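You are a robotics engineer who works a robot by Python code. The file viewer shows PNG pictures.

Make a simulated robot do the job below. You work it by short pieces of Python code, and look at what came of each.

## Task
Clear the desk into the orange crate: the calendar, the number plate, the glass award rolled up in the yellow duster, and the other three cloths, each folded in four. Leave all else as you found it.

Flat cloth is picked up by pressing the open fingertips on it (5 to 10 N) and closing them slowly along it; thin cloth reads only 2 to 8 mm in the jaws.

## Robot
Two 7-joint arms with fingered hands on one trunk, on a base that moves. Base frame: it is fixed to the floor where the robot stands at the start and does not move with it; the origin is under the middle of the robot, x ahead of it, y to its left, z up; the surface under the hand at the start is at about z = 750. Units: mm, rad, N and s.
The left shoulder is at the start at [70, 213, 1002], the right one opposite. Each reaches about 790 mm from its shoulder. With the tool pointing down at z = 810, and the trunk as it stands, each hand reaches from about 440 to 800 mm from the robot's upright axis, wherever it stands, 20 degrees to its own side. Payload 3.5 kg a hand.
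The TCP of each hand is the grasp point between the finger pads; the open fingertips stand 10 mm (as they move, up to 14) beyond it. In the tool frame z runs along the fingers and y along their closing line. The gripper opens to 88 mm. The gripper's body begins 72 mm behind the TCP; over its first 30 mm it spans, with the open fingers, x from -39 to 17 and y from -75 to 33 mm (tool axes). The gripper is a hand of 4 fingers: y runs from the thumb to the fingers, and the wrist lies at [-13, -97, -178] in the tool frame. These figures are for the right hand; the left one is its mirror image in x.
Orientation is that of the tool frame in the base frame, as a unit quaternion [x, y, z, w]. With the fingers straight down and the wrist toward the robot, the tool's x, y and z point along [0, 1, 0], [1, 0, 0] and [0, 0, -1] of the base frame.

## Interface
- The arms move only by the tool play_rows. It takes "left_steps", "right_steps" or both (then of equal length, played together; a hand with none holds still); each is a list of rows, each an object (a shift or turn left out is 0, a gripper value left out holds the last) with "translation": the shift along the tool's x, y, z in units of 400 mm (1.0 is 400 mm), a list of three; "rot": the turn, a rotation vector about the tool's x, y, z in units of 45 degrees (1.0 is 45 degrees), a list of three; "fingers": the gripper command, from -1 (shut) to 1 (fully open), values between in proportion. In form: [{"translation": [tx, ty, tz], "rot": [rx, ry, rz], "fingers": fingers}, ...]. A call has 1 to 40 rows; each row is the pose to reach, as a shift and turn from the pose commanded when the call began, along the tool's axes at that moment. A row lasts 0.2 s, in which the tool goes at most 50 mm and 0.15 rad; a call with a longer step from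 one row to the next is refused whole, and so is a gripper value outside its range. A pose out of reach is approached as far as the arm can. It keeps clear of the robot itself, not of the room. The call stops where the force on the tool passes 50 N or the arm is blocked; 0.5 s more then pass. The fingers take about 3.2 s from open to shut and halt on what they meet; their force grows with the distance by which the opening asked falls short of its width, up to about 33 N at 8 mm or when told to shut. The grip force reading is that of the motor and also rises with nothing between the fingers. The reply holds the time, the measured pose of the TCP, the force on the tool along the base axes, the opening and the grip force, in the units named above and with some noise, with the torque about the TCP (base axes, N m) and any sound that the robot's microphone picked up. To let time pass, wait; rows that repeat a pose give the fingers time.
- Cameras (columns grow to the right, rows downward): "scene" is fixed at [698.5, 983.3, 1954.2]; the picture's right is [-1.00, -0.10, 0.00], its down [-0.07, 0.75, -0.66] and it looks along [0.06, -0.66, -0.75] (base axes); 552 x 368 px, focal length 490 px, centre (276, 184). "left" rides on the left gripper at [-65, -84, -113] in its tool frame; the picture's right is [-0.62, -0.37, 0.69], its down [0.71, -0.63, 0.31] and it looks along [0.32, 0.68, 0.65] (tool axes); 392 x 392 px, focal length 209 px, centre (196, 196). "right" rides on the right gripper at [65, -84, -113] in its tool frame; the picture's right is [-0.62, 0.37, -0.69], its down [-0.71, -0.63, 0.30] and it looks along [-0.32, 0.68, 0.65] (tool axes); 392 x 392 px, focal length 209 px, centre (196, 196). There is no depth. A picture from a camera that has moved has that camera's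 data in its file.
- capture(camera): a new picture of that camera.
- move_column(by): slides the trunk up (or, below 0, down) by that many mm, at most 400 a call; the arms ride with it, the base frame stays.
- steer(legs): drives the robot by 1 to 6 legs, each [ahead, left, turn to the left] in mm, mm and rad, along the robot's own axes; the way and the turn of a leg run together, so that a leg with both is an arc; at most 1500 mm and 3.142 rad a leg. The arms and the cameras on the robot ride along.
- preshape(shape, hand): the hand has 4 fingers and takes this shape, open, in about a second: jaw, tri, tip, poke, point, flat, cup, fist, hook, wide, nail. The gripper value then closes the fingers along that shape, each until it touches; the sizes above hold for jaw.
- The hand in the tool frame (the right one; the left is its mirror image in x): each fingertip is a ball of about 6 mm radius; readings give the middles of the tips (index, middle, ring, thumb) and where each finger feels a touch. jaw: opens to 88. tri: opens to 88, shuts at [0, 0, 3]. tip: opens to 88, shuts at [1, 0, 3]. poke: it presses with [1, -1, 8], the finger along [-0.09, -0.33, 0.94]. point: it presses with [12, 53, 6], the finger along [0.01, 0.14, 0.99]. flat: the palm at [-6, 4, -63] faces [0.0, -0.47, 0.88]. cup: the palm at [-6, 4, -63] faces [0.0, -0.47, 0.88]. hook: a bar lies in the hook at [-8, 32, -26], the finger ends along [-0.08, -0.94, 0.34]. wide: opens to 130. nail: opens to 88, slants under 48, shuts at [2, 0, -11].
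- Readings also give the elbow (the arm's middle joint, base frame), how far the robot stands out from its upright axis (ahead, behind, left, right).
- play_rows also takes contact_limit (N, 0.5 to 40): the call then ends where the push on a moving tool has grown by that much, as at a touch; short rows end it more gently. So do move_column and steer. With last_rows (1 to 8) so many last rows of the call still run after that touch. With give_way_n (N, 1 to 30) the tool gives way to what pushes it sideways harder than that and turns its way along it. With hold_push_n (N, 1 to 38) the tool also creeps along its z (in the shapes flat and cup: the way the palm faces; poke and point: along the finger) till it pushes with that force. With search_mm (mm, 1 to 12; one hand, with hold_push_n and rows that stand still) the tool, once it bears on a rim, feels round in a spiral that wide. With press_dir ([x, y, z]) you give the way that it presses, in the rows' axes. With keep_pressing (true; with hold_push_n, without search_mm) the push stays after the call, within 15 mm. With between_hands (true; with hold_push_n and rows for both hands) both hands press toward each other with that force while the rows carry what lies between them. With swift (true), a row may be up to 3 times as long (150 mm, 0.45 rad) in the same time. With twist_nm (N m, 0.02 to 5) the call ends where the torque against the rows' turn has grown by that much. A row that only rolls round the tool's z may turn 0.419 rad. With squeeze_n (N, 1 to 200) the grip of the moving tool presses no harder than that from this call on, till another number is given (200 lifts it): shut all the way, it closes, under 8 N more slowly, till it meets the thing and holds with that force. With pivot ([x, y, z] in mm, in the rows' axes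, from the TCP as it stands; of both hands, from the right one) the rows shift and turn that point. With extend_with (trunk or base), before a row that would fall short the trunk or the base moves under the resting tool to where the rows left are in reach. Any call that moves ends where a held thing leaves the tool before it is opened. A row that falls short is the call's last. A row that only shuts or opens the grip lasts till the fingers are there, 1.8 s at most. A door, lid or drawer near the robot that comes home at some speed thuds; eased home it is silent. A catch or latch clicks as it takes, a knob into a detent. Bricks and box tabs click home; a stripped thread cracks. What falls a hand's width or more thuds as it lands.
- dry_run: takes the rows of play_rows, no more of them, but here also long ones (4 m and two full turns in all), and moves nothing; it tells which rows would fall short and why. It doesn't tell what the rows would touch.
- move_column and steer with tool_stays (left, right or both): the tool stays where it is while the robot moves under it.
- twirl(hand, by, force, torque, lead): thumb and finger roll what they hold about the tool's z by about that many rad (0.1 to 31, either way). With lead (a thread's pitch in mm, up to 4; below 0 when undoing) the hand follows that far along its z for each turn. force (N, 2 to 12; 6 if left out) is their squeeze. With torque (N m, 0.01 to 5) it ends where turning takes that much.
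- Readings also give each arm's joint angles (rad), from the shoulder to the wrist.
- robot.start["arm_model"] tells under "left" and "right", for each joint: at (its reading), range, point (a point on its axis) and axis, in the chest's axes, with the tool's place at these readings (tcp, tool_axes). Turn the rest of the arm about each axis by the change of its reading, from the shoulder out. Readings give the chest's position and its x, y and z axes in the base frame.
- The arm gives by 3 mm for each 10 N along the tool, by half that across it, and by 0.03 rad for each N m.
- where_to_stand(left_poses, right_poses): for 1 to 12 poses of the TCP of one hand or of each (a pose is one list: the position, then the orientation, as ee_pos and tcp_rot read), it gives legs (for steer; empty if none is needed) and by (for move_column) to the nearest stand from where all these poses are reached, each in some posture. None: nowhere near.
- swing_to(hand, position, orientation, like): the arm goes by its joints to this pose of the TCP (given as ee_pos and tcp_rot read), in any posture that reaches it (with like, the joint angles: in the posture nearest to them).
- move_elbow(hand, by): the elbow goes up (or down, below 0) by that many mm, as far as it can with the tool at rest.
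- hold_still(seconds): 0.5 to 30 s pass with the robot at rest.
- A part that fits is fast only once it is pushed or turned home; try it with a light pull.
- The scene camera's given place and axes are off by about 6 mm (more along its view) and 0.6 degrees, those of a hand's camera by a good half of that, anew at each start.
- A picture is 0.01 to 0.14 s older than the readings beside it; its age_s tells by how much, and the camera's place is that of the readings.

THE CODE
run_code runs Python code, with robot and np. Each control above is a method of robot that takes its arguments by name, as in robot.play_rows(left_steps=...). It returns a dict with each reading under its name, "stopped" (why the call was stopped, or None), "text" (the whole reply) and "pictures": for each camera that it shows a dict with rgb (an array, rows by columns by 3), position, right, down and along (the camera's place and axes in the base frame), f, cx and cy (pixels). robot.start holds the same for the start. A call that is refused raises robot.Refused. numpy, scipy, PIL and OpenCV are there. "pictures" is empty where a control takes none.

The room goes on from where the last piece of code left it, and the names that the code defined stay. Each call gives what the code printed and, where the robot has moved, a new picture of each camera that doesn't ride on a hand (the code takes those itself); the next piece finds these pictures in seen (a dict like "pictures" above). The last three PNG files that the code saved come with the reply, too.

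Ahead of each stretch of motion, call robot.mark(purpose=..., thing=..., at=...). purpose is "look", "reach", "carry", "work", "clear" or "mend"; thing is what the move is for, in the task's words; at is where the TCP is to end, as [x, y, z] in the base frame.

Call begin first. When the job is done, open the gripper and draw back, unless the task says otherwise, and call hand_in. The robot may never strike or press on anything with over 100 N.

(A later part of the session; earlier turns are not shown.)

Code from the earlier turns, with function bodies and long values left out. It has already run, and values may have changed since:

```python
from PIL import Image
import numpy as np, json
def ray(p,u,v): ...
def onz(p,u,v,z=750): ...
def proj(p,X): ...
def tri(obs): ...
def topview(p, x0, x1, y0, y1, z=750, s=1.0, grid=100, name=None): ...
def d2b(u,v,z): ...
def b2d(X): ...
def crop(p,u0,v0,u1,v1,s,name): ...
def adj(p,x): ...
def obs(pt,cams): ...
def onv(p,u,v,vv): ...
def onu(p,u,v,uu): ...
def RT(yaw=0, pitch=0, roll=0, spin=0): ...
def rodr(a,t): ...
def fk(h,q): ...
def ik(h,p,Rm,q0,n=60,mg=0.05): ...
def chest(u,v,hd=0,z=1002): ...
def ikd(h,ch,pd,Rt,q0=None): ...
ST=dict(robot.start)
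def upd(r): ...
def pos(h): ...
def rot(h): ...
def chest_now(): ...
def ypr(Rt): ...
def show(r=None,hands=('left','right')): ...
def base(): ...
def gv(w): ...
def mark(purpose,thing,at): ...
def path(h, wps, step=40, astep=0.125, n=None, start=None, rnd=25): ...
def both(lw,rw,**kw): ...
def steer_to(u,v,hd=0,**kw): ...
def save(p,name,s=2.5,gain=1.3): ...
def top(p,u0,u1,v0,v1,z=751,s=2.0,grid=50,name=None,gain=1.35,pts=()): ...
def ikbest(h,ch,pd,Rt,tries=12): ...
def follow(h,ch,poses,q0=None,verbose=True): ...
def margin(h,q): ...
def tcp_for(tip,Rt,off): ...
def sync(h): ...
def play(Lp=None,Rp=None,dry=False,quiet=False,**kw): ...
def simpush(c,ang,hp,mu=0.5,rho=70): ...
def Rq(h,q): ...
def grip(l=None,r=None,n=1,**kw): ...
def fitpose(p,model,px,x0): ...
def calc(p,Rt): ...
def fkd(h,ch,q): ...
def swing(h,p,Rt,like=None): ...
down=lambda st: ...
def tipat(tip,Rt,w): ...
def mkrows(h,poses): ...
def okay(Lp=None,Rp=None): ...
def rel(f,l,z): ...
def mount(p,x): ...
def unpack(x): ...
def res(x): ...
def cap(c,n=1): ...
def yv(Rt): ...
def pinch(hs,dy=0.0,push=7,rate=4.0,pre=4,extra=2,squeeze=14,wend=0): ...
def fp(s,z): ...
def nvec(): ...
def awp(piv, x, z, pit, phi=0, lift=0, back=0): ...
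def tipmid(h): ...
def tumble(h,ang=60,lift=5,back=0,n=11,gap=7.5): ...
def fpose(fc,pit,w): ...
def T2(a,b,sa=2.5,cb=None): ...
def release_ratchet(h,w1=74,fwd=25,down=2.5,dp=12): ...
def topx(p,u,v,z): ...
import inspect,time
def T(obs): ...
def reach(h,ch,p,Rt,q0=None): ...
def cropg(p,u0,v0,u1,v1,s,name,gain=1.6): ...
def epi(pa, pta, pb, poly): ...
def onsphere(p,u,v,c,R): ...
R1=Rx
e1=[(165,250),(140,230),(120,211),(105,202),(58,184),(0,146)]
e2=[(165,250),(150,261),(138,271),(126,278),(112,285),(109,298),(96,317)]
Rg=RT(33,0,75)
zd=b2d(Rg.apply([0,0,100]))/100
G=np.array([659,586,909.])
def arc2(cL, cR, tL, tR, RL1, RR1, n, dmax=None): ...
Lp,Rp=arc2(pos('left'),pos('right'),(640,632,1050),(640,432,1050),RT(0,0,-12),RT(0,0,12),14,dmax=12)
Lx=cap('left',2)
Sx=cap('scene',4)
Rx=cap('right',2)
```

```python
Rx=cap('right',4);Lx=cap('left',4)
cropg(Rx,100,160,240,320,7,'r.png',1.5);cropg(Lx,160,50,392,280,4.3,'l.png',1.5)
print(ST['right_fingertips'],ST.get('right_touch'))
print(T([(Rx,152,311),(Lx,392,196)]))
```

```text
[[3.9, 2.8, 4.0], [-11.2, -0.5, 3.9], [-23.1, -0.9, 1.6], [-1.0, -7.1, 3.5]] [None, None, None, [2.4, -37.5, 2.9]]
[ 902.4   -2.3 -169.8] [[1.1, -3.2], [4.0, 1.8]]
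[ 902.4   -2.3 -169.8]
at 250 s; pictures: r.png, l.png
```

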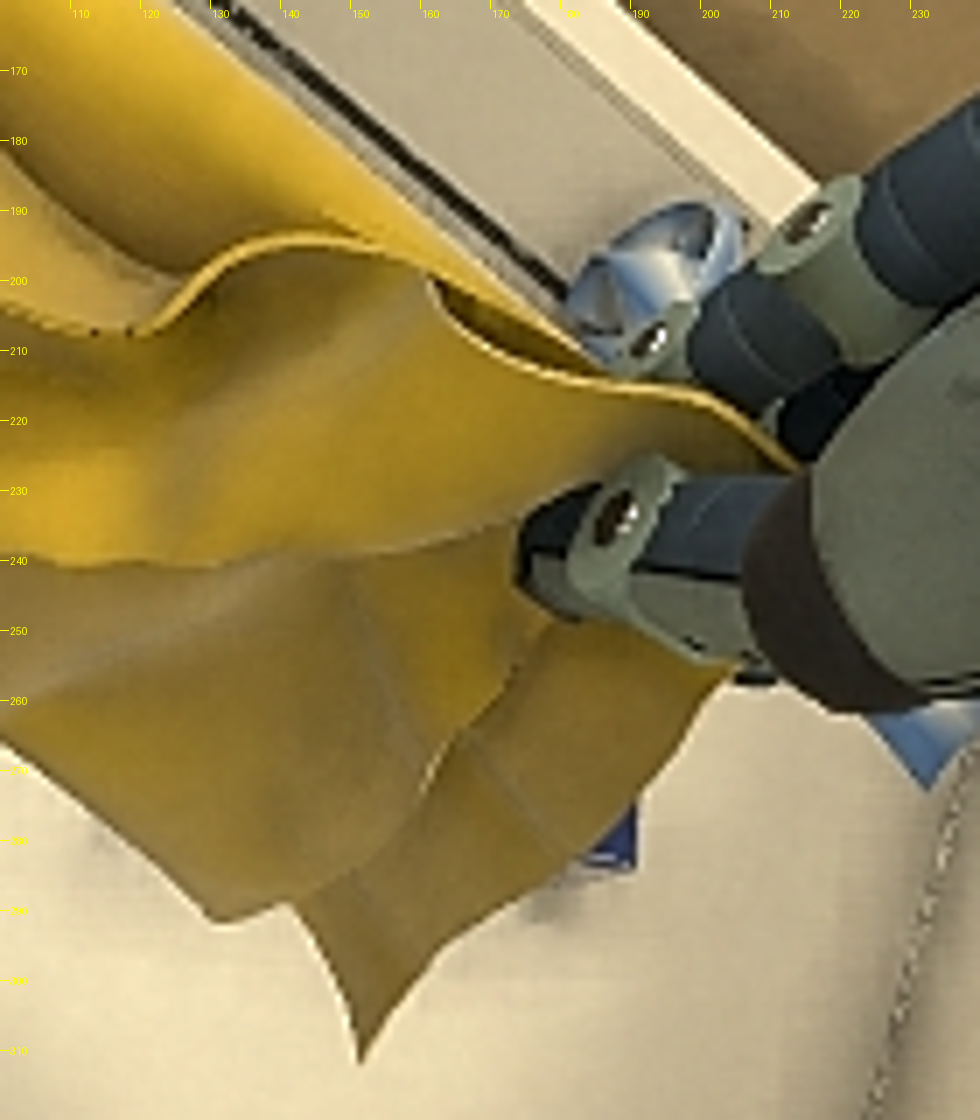

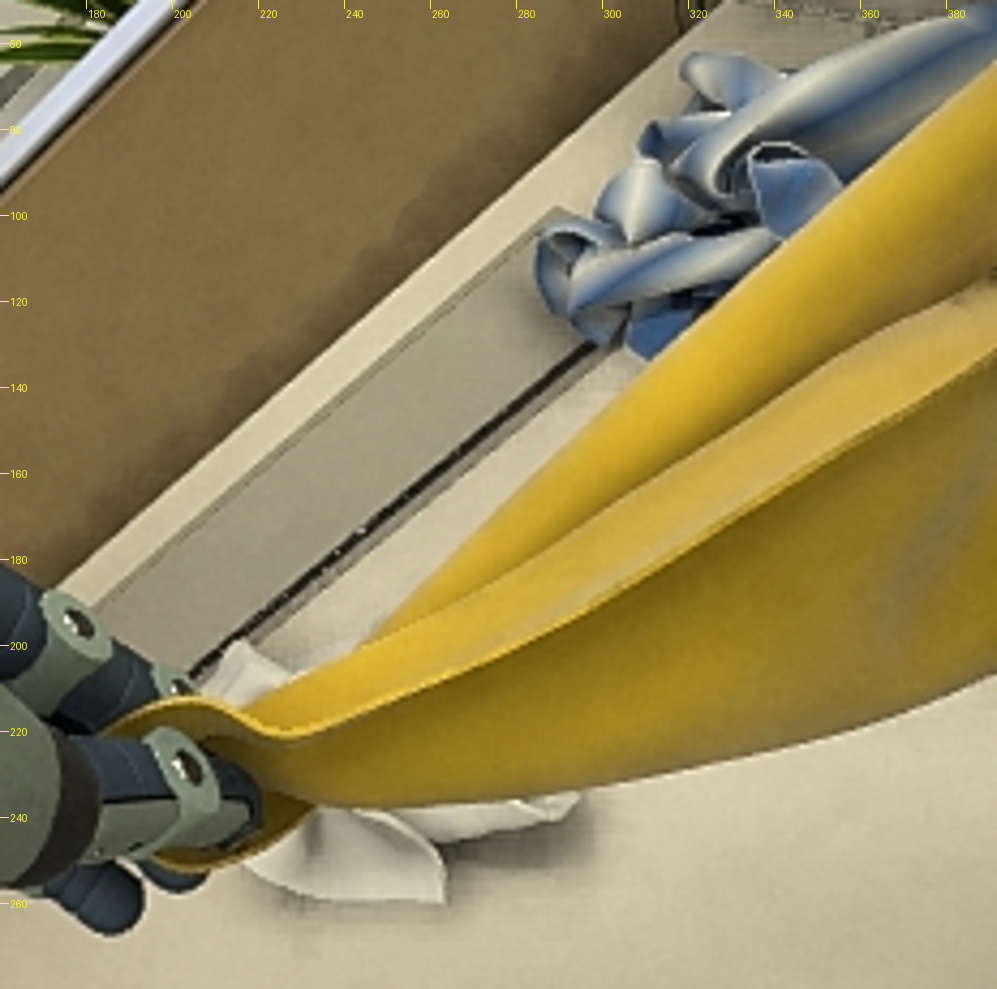

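```python
Rp=path('right',[((640,414,1050),RT(0,0,12),None)],n=6)
r=play(None,Rp,contact_limit=6);show(r)
Lx=cap('left',2);Rx=cap('right',2)
save(Lx,'l.png');save(Rx,'r.png')
```

```text
stopped: None | t 251.9 | ["right joints allow a turn about the tool's z of: [1.047, -4.363]"]
right pos [ 639.8  415.7 1049.9] ypr [ 0.2 -0.1 12.1] F [ 0.5  5.4 -0.2] w 0.0 g 14.1 q [2.57, 0.21, 0.91, 1.97, 0.74, -0.08, 0.26] elb [ 394.   172.7 1366. ]
stopped: None | t 251.9 | ["right joints allow a turn about the tool's z of: [1.047, -4.363]"]
left pos [ 639.1  630.6 1050.1] ypr [ -0.5   0.1 -12.4] F [-0.4 -5.  -0.2] w 0.0 g 13.8 q [2.68, 0.85, 0.72, 2.11, 0.84, -0.08, -0.31] elb [ 333.7  846.6 1305. ]
right pos [ 639.8  415.7 1049.9] ypr [ 0.2 -0.1 12.1] F [ 0.5  5.4 -0.2] w 0.0 g 14.1 q [2.57, 0.21, 0.91, 1.97, 0.74, -0.08, 0.26] elb [ 394.   172.7 1366. ]
at 252 s; pictures: scene, l.png, r.png
```

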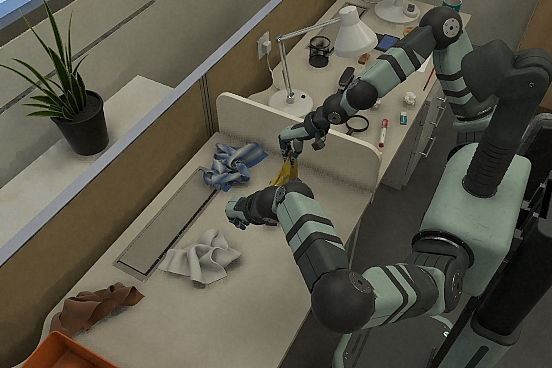

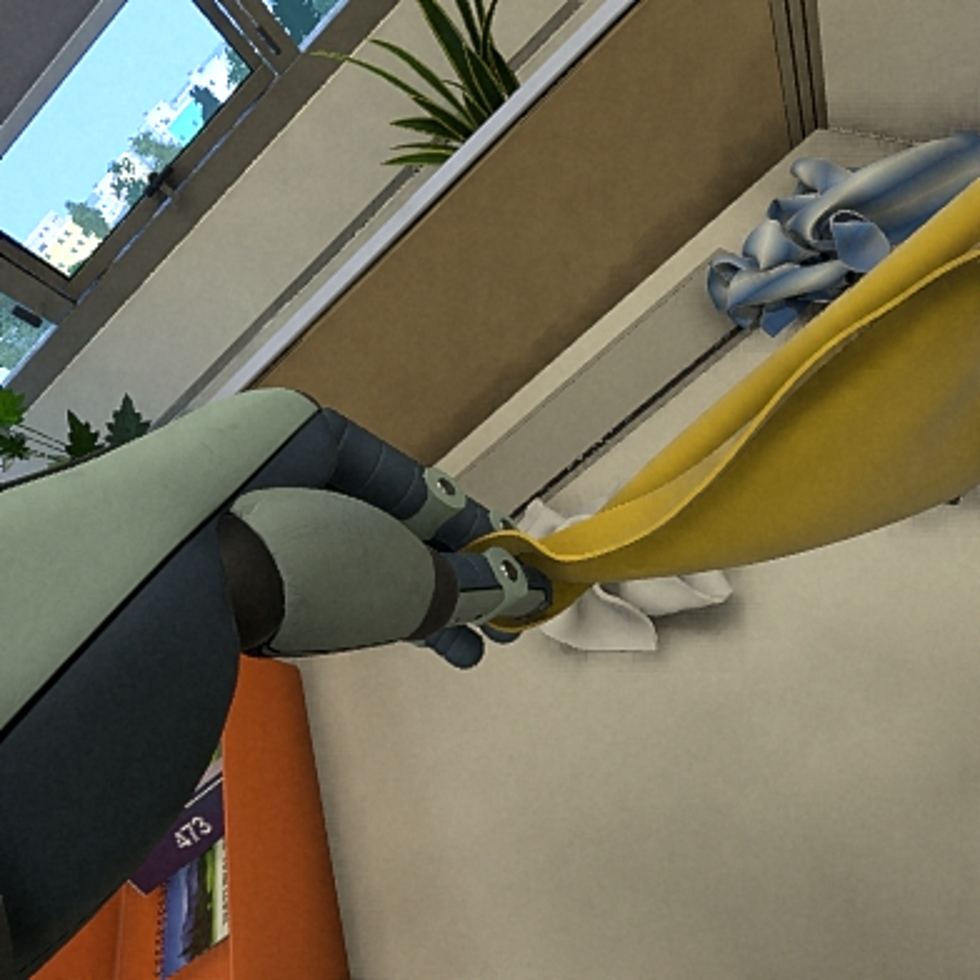

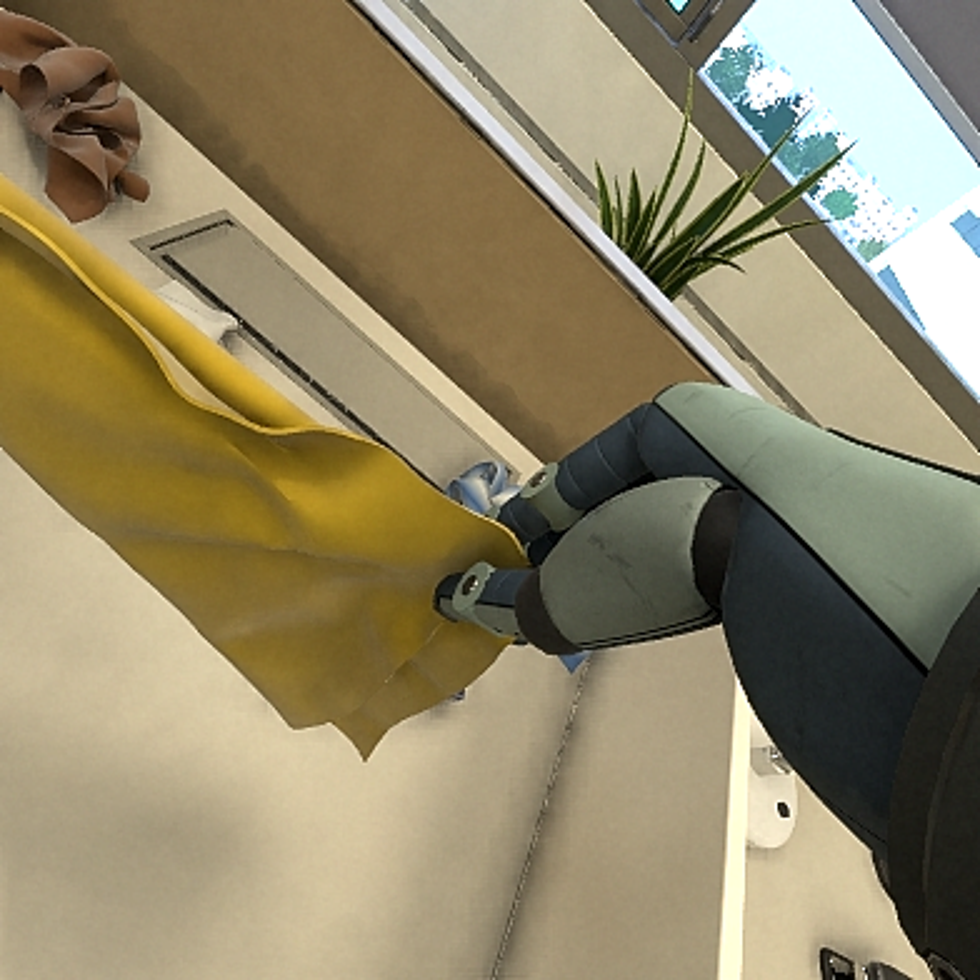

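```python
Rp=path('right',[((640,406,1050),RT(0,0,12),None)],n=5)
Rp=[(pos('right'),rot('right'),-1)]*2+[(p,R_,-1) for p,R_,g in Rp]
r=play(None,Rp,squeeze_n=3);show(r);print(ST['right_fingertips'])
Lx=cap('left',2);Rx=cap('right',2)
save(Lx,'l.png');save(Rx,'r.png')
```

```text
stopped: None | t 253.8 | ["right joints allow a turn about the tool's z of: [1.047, -4.363]"]
right pos [ 639.9  408.4 1051. ] ypr [ 0.3 -0.1 12.1] F [ 0.4  6.2 -0.3] w 0.0 g 3.0 q [2.58, 0.23, 0.9, 1.99, 0.74, -0.08, 0.24] elb [ 392.1  166.3 1367.1]
stopped: None | t 253.8 | ["right joints allow a turn about the tool's z of: [1.047, -4.363]"]
left pos [ 639.2  630.4 1050. ] ypr [ -0.5   0.  -12.5] F [-0.1 -7.4  0. ] w 0.0 g 14.8 q [2.68, 0.85, 0.72, 2.11, 0.83, -0.08, -0.31] elb [ 333.7  846.6 1305. ]
right pos [ 639.9  408.4 1051. ] ypr [ 0.3 -0.1 12.1] F [ 0.4  6.2 -0.3] w 0.0 g 3.0 q [2.58, 0.23, 0.9, 1.99, 0.74, -0.08, 0.24] elb [ 392.1  166.3 1367.1]
[[4.6, 2.6, 3.3], [-9.0, -1.3, 4.0], [-23.1, -0.9, 1.6], [0.9, -10.0, 2.9]]
at 254 s; pictures: scene, l.png, r.png
```

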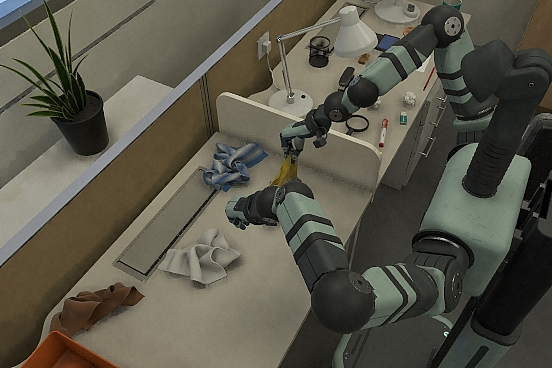

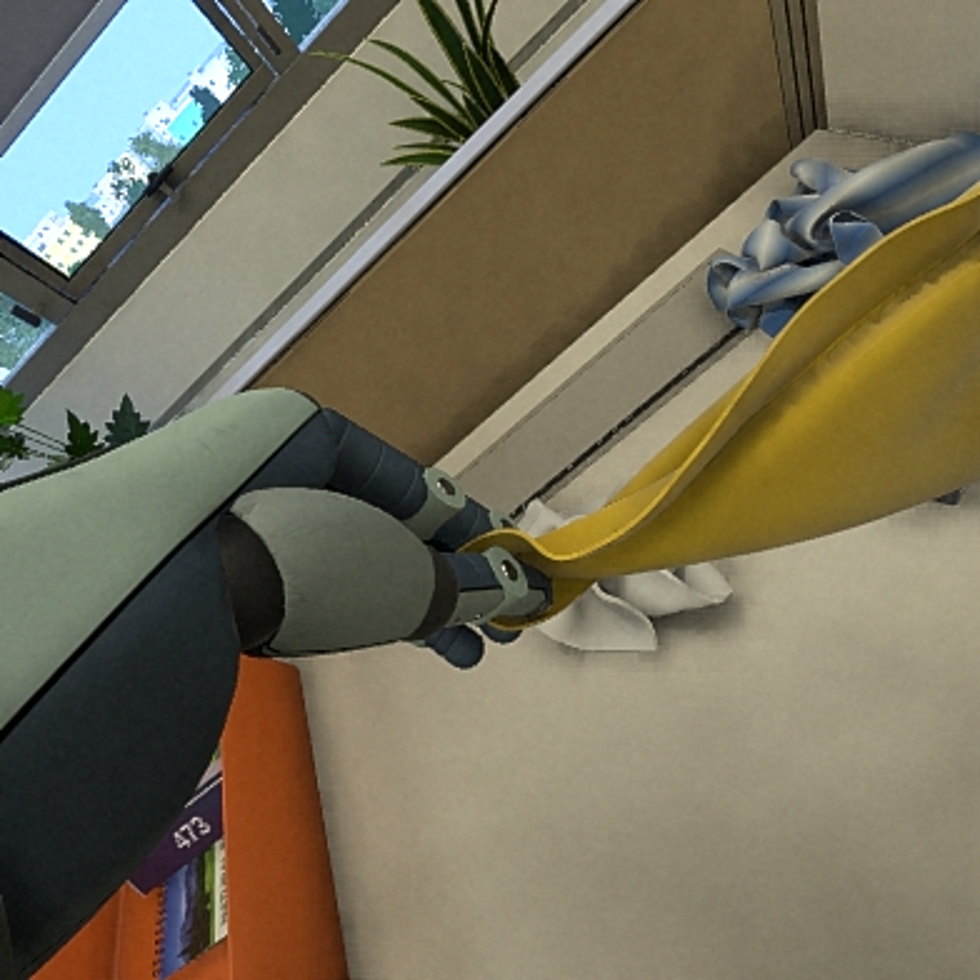

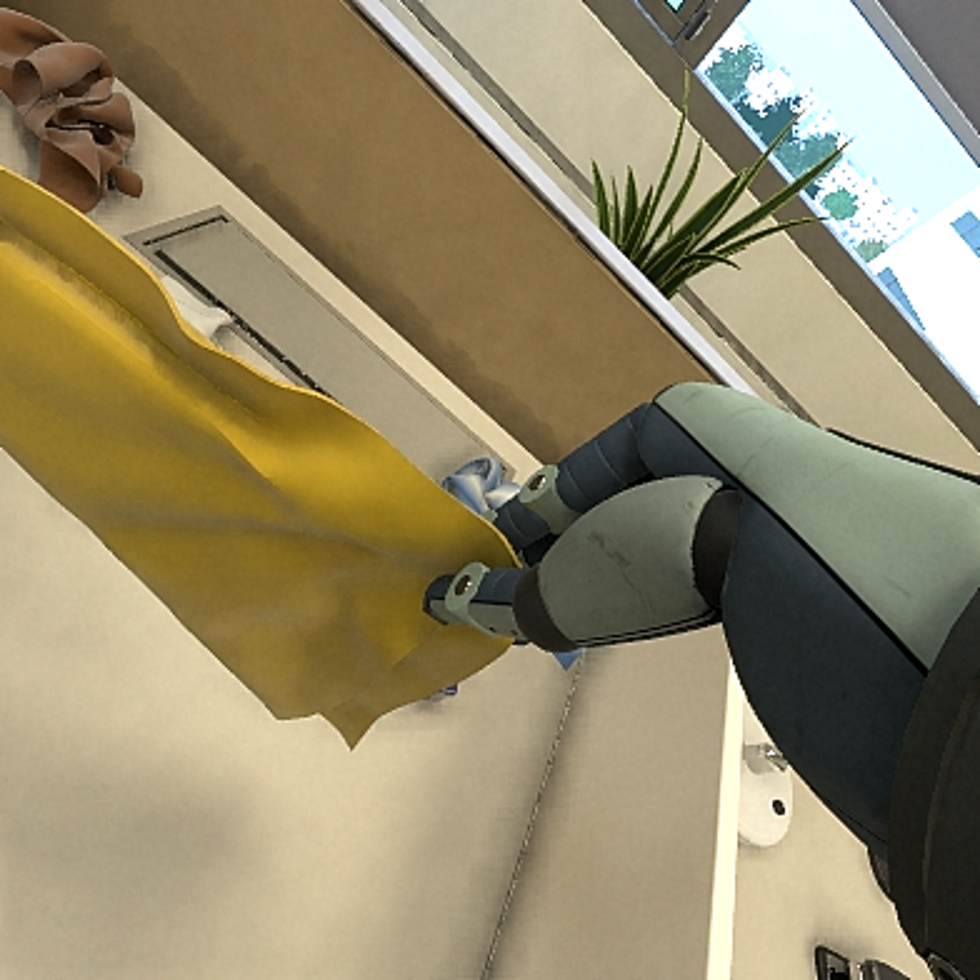

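```python
mark('mend','yellow duster',(660,545,920))
Rg=RT(20,0,75);zd=b2d(Rg.apply([0,0,100]))/100;yd=b2d(Rg.apply([0,100,0]))/100
G=np.array([649,581,911.])
Lp,Rp=arc2(pos('left'),pos('right'),(640,624,1105),G,RT(-105),Rg,15,dmax=15)
Rp+= [(G,Rg,gv(30))]*3+[(G-zd*s,Rg,gv(30)) for s in (15,30,45)]
Lp+=[Lp[-1]]*6
print(okay(Lp,Rp))
r=play(Lp,Rp)
Rx=cap('right',1);R1=Rx
Lx=cap('left',2);Rx=cap('right',1)
cropg(Rx,0,100,240,380,4,'r.png');cropg(R1,0,100,240,380,4,'r0.png');save(Lx,'l.png')
```

```text
dry 21 every row is in reach
left fingertips at the last pose, as now bent (base frame): [[824.0, 322.0, 1100.0], [842.0, 321.0, 1102.0], [852.0, 311.0, 1105.0], [832.0, 326.0, 1102.0]]
right fingertips at the last pose, as now bent (base frame): [[825.0, 241.0, 927.0], [822.0, 239.0, 913.0], [821.0, 232.0, 900.0], [813.0, 242.0, 923.0]]
True
stopped: None | t 259.3 | ["left joints allow a turn about the tool's z of: [2.443, -3.316]", "right joints allow a turn about the tool's z of: [2.269, -1.047]"]
left pos [ 640.7  623.1 1105.4] ypr [-104.5   -0.5   -0.2] F [-0.4 -0.2 -0.5] w 0.0 g 13.9 q [2.54, 0.54, 0.52, 1.41, 0.33, -1.37, -1.94] elb [ 389.9  775.2 1329.1]
right pos [665.  539.2 922.9] ypr [19.6 -0.1 74.6] F [0.8 0.9 0.5] w 28.6 g 0.0 q [1.56, 0.37, 0.93, 1.54, -0.43, -0.08, -0.18] elb [ 504.2  125.1 1107.9]
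at 259 s; pictures: scene, r.png, r0.png, l.png
```

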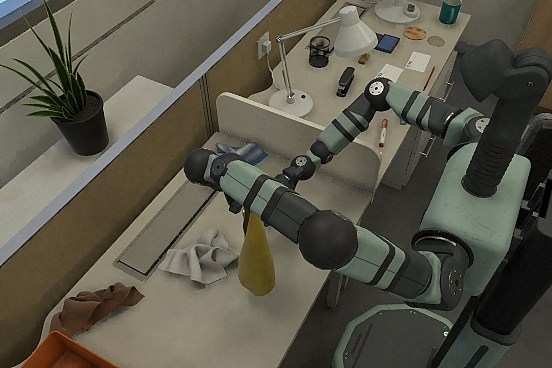

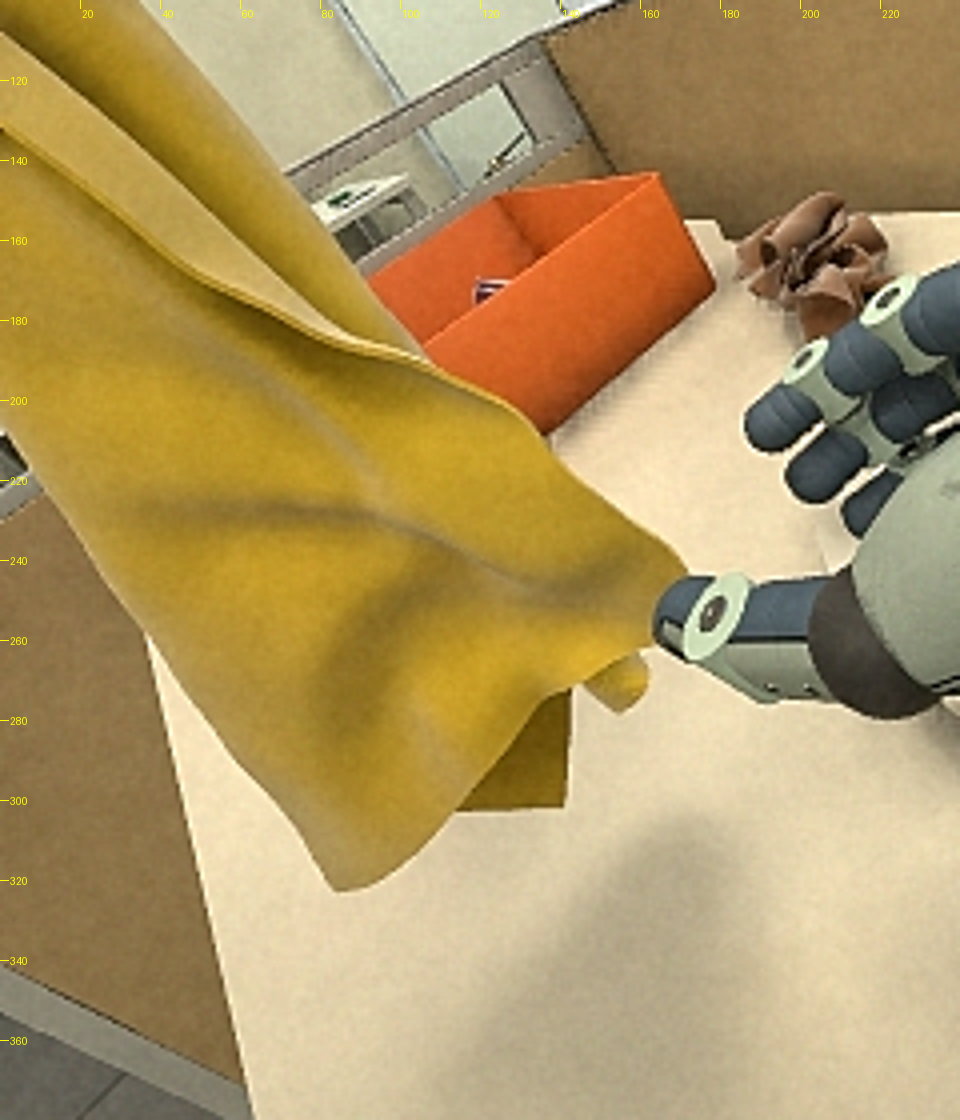

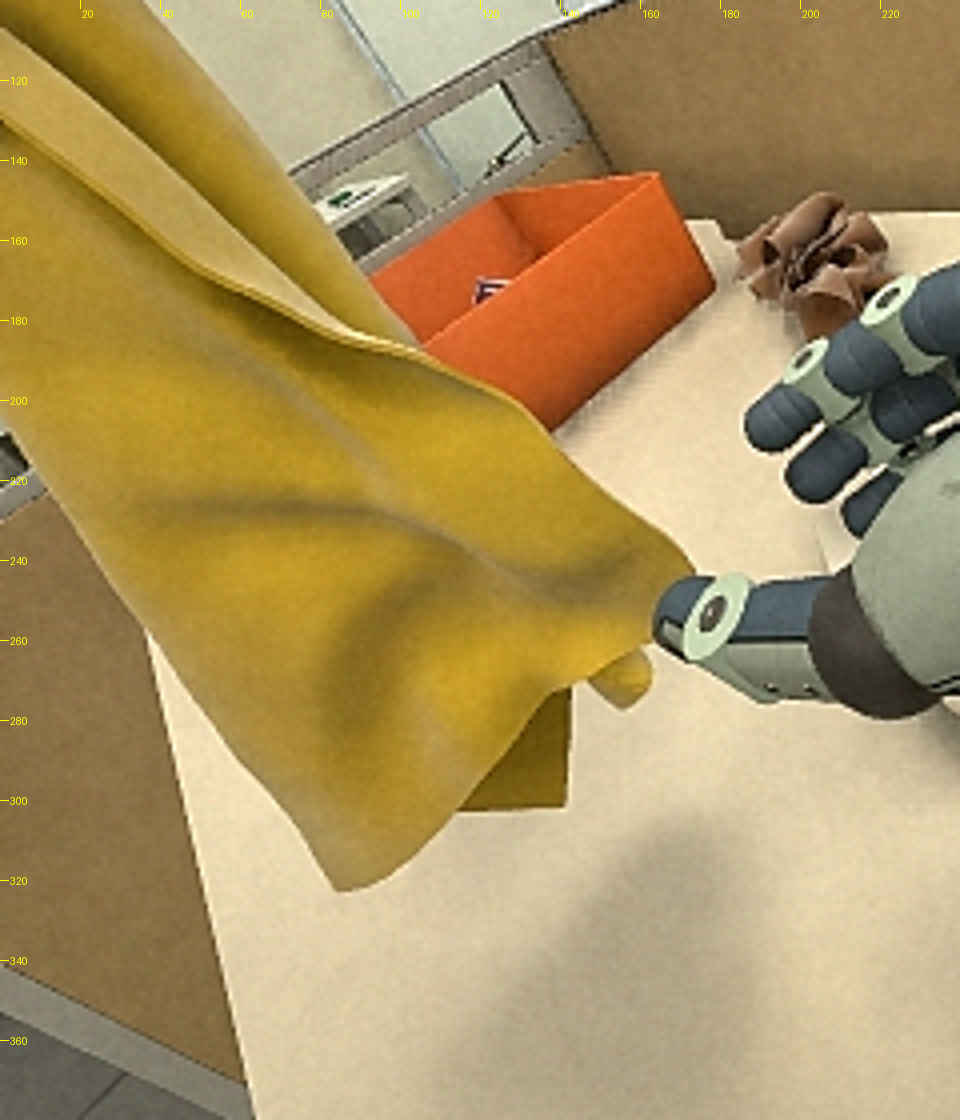

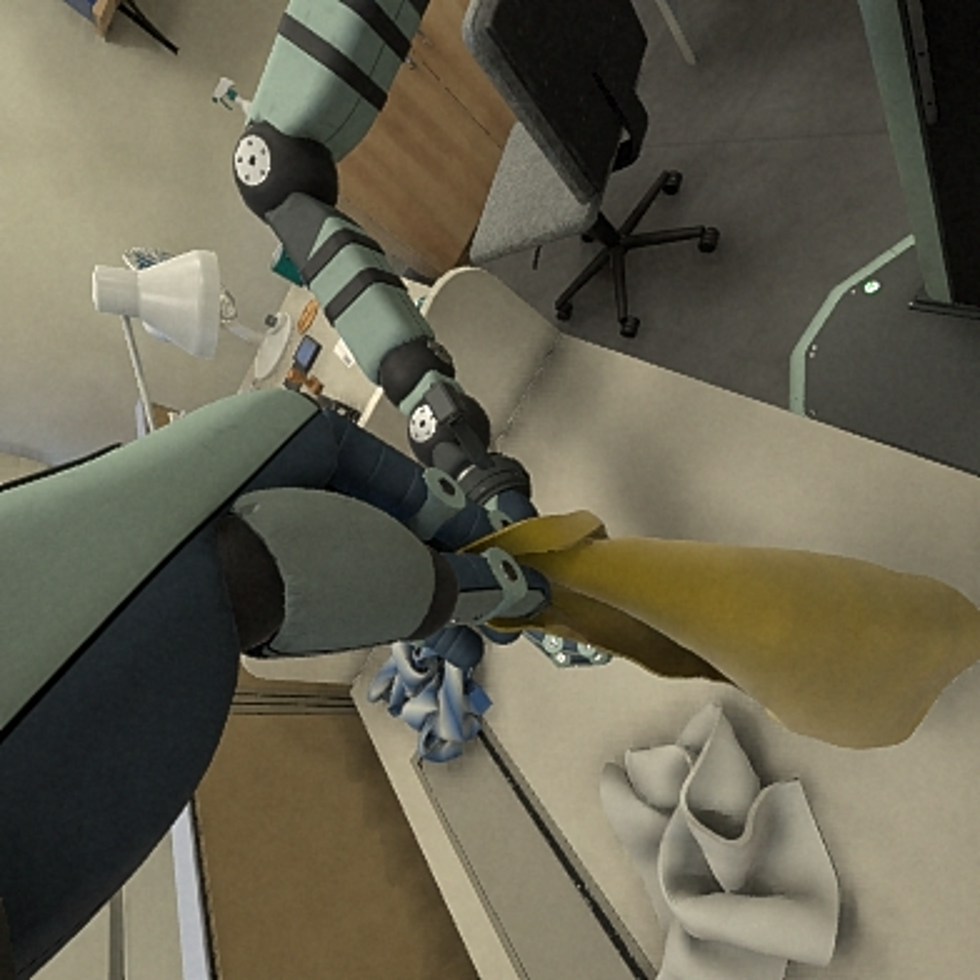

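```python
Rx=cap('right',3)
cropg(Rx,120,200,220,300,9,'r.png')
for px in [(178,254),(176,250)]: onsphere(Rx,*px,pos('left'),220)
print(proj(Rx,d2b(658,562,895)))
onsphere(Rx,160,272,pos('left'),235);onsphere(Rx,160,272,pos('left'),250)
```

```text
220 -3 [ 613.2  423.2 1017.7]
220 191 [656.7 565.2 893.7]
220 -3 [ 613.2  423.2 1017.6]
220 198 [659.7 572.9 892. ]
[180.6 253.2]
235 -33 [ 609.9  400.2 1037.5]
235 221 [639.8 591.8 872.5]
250 -59 [ 606.8  380.7 1054.3]
250 247 [642.8 611.3 855.7]
at 260 s; pictures: r.png
```

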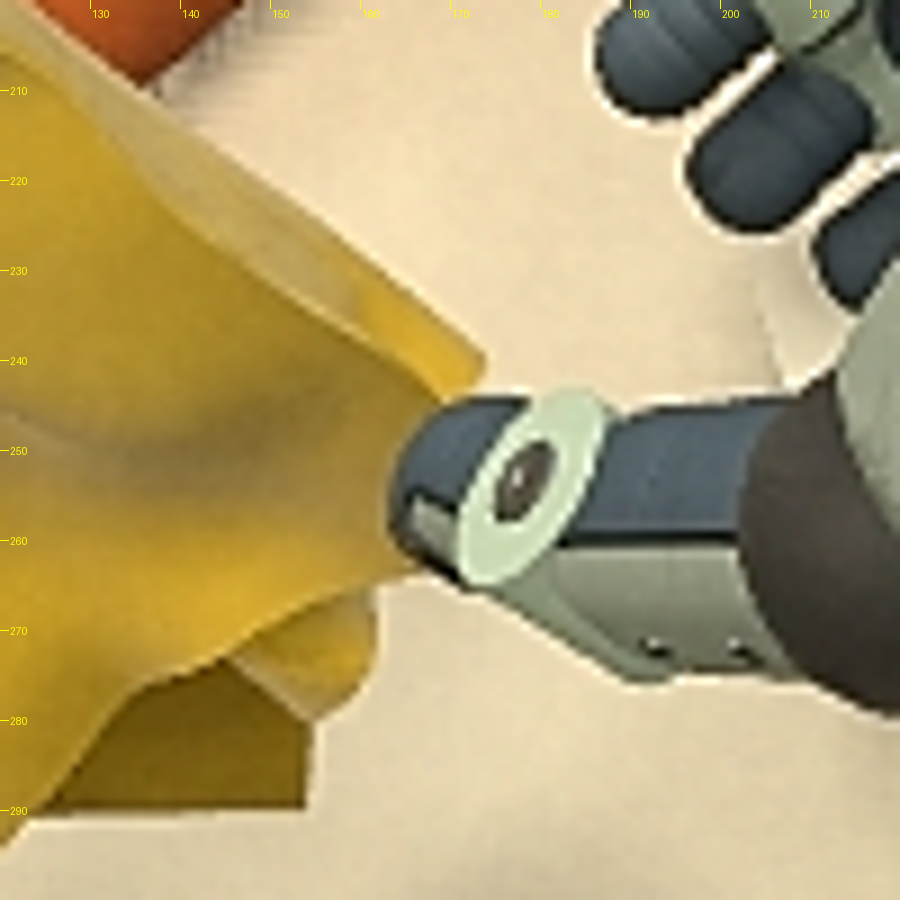

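```python
ims=[]
for i in range(6):
    time.sleep(0.4);Rx=cap('right',1);ims.append(np.clip(Rx['rgb'][150:330,60:220]*1.5,0,255).astype(np.uint8))
Image.fromarray(np.vstack([np.hstack(ims[:3]),np.hstack(ims[3:])])).resize((160*3*3,180*2*3),Image.BICUBIC).save('r.png')
Sx=cap('scene',4);cropg(Sx,205,190,300,300,8,'s.png')
```

```text
at 260 s; pictures: r.png, s.png
```

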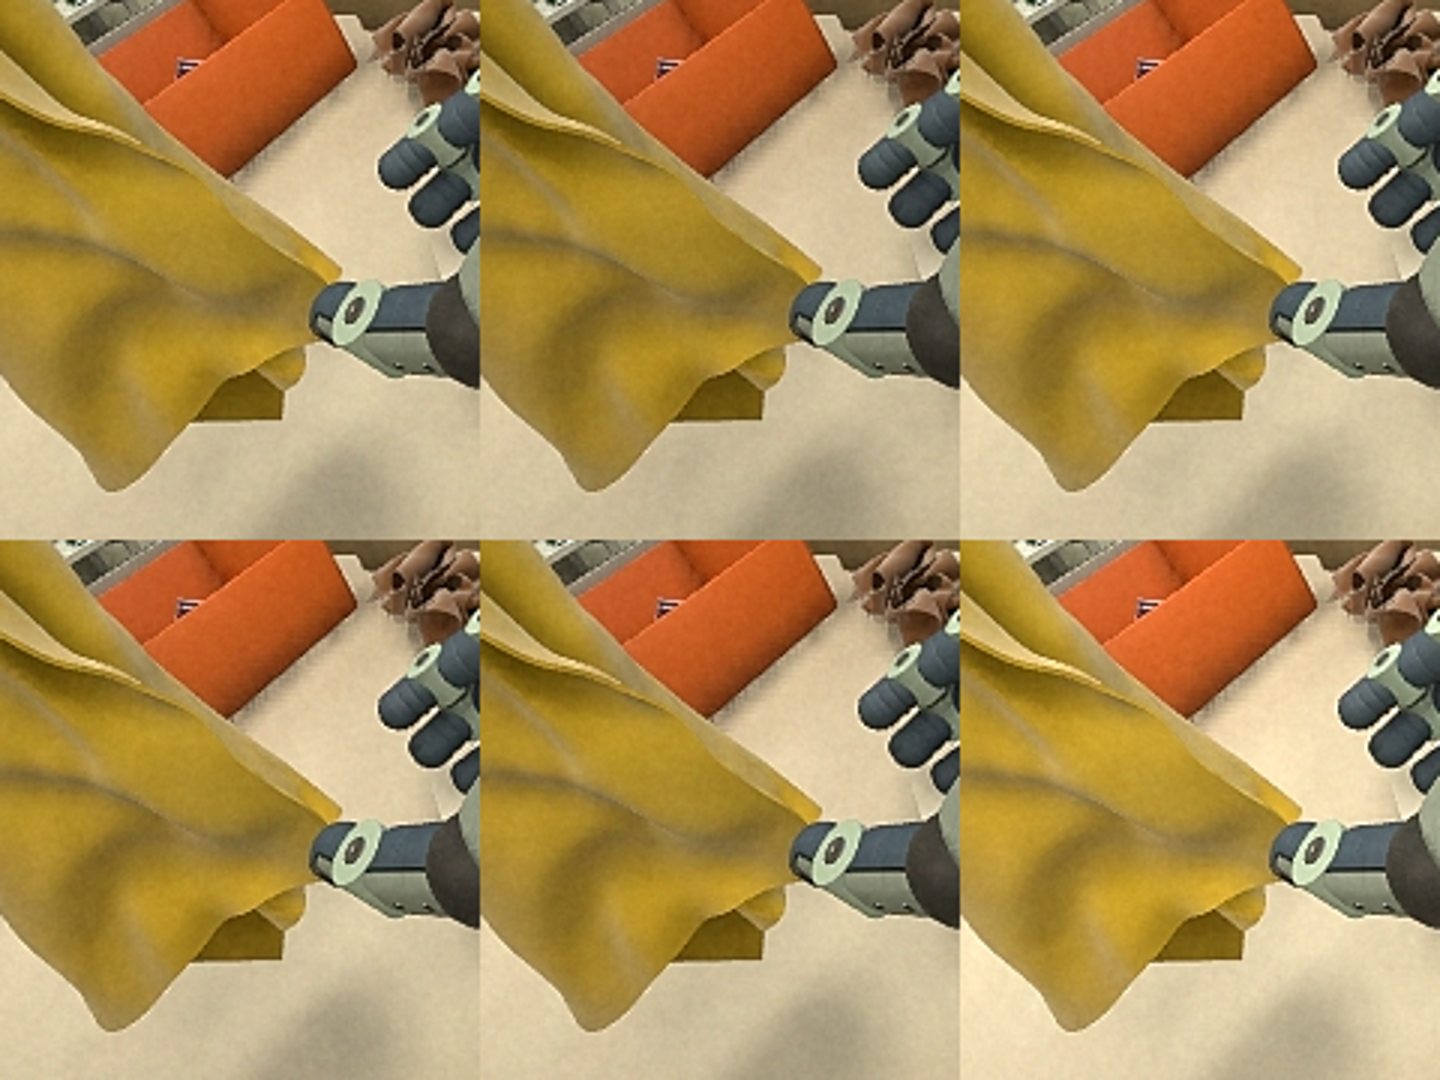

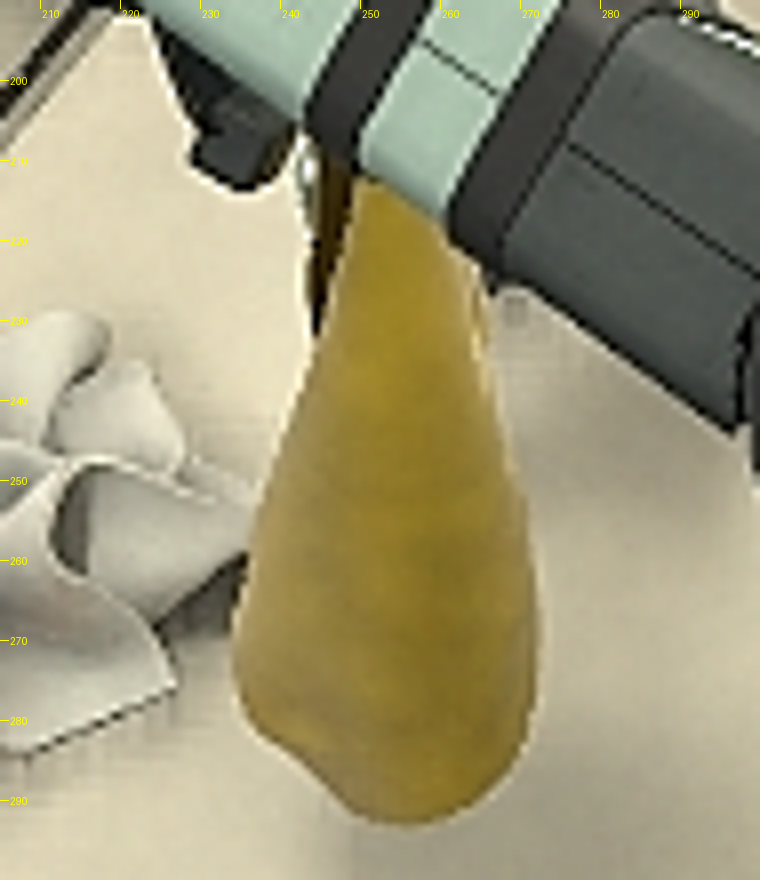

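```python
for P in [(661,637,885),(670,625,885),(650,575,870),(640,590,870)]: print(P,proj(Rx,d2b(*P)),proj(Lx,d2b(*P)),proj(Sx,d2b(*P)))
onsphere(Rx,174,240.5,pos('left'),221)
Lx=cap('left',3);cropg(Lx,170,170,392,320,5,'l.png')
```

```text
(661, 637, 885) [146.9 235.9] [307.1 283.9] [240.3 257.7]
(670, 625, 885) [157.8 233. ] [295.7 282.8] [239.7 252.7]
(650, 575, 870) [178.3 271.9] [279.3 250.8] [256.4 244.7]
(640, 590, 870) [162.3 274. ] [290.6 251.5] [256.8 250.5]
221 -5 [ 612.6  421.8 1018.6]
221 214 [668.6 588.8 888.9]
at 260 s; pictures: l.png
```

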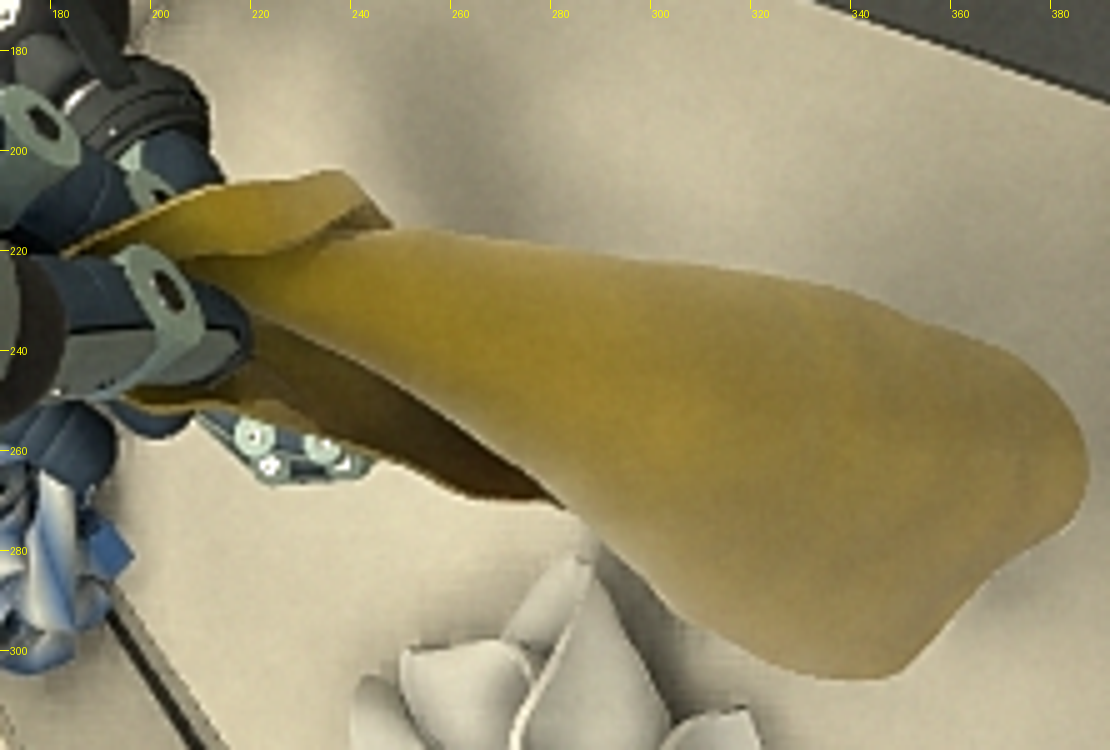

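```python
R1=Rx
Aest=np.array([656,565,893.])
P=Aest-9*yd-16*zd+np.array([0,0,12])
mark('reach','yellow duster',P+26*zd)
r=play(None,path('right',[(P,Rg,gv(28))],step=12))
Rx=cap('right',3);cropg(Rx,130,180,250,300,8,'r.png')
print(proj(Rx,d2b(*Aest)))
```

```text
stopped: None | t 261.0 | ["right joints allow a turn about the tool's z of: [2.269, -1.047]"]
right pos [653.  547.2 908.7] ypr [20.2 -0.2 75. ] F [0.9 0.8 0.7] w 27.6 g 0.0 q [1.52, 0.35, 0.93, 1.54, -0.45, -0.06, -0.2] elb [ 504.9  130.6 1097.1]
[185.8 236.8]
at 261 s; pictures: scene, r.png
```

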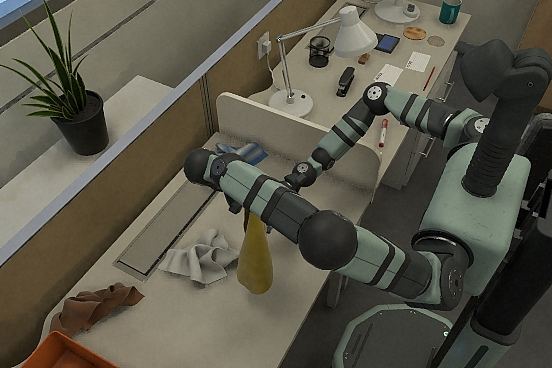

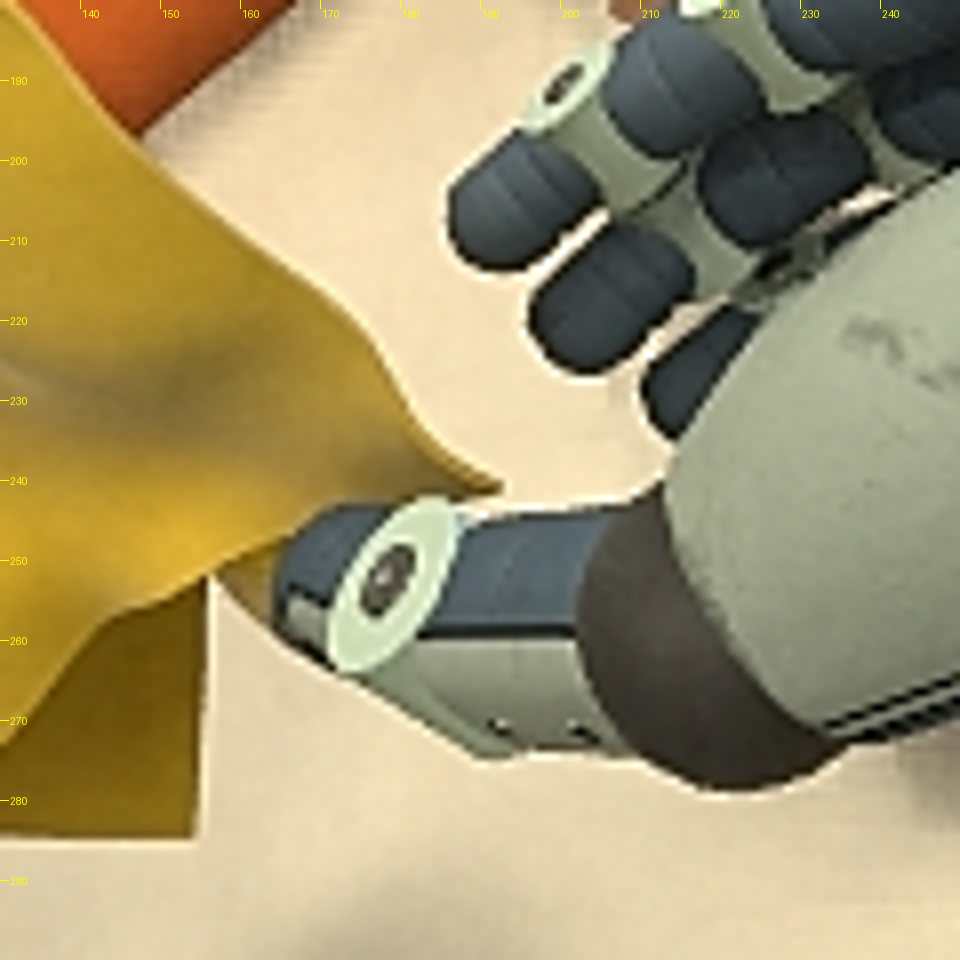

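```python
onsphere(Rx,193,241,pos('left'),222)
r=upd(robot.hold_still(seconds=2.0))
Rx=cap('right',2);cropg(Rx,130,180,250,300,8,'r.png')
```

```text
222 -3 [ 602.5  430.  1003. ]
222 167 [653.9 551.9 895.5]
at 264 s; pictures: scene, r.png
```

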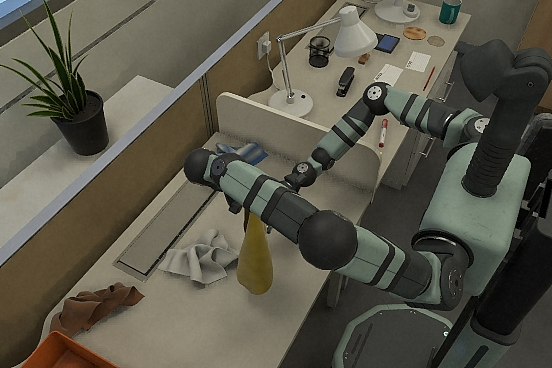

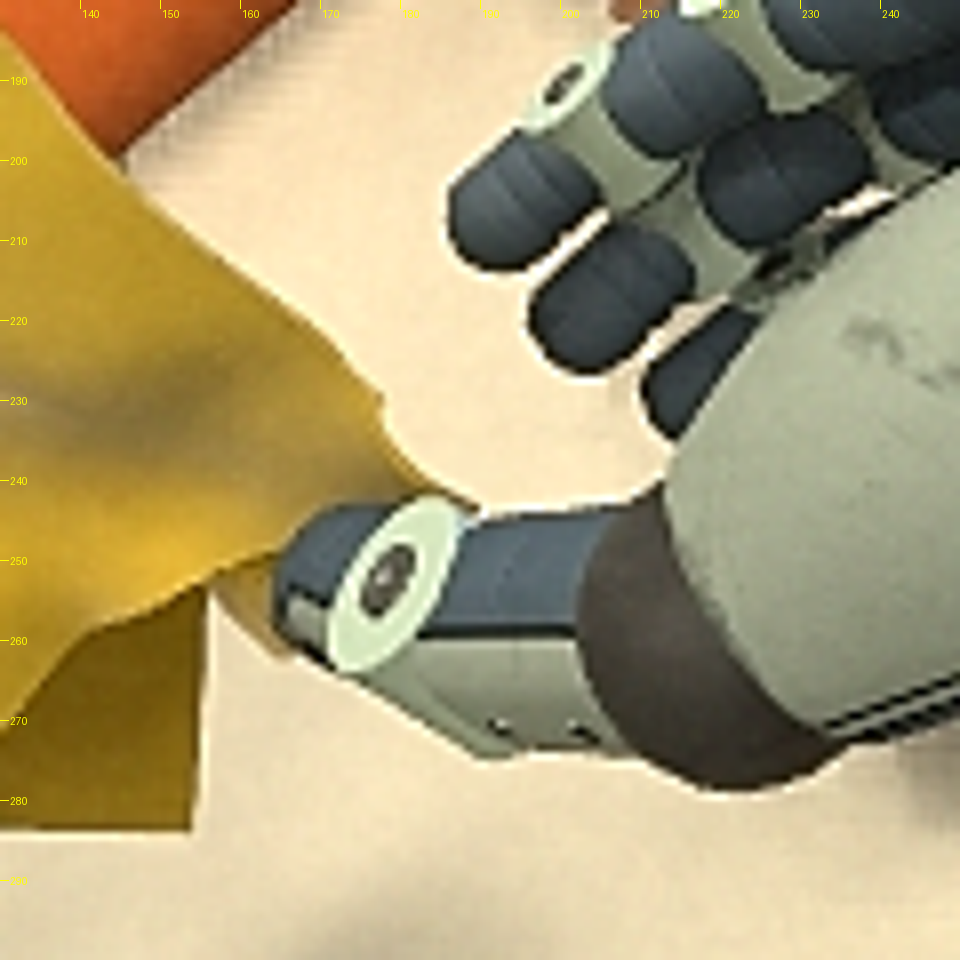

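```python
o,d=ray(Rx,168,237);d=d/np.linalg.norm(d)
for t in (165,175,185):
    X=o+t*d;print(t,b2d(X),rot('right').inv().apply(X-np.array(ST['right_ee_pos'])).round(1))
X=b2d(o+174*d);G=X-3*zd-2*yd
r=play(None,path('right',[(G,Rg,gv(22))],step=7))
Rx=cap('right',1);cropg(Rx,130,180,250,300,8,'r0.png')
```

```text
165 [642.9 562.6 908. ] [ 3.8 -4.3 17.6]
175 [645.3 570.5 902.4] [ 0.   0.7 25.5]
185 [647.7 578.4 896.7] [-3.7  5.7 33.3]
stopped: None | t 266.0 | ["right joints allow a turn about the tool's z of: [2.269, -1.047]"]
right pos [643.6 566.8 903.6] ypr [20.3  0.2 75.1] F [0.8 0.9 0.7] w 22.7 g 0.1 q [1.5, 0.31, 0.93, 1.54, -0.46, -0.01, -0.22] elb [ 507.3  143.6 1090.9]
at 266 s; pictures: scene, r0.png
```

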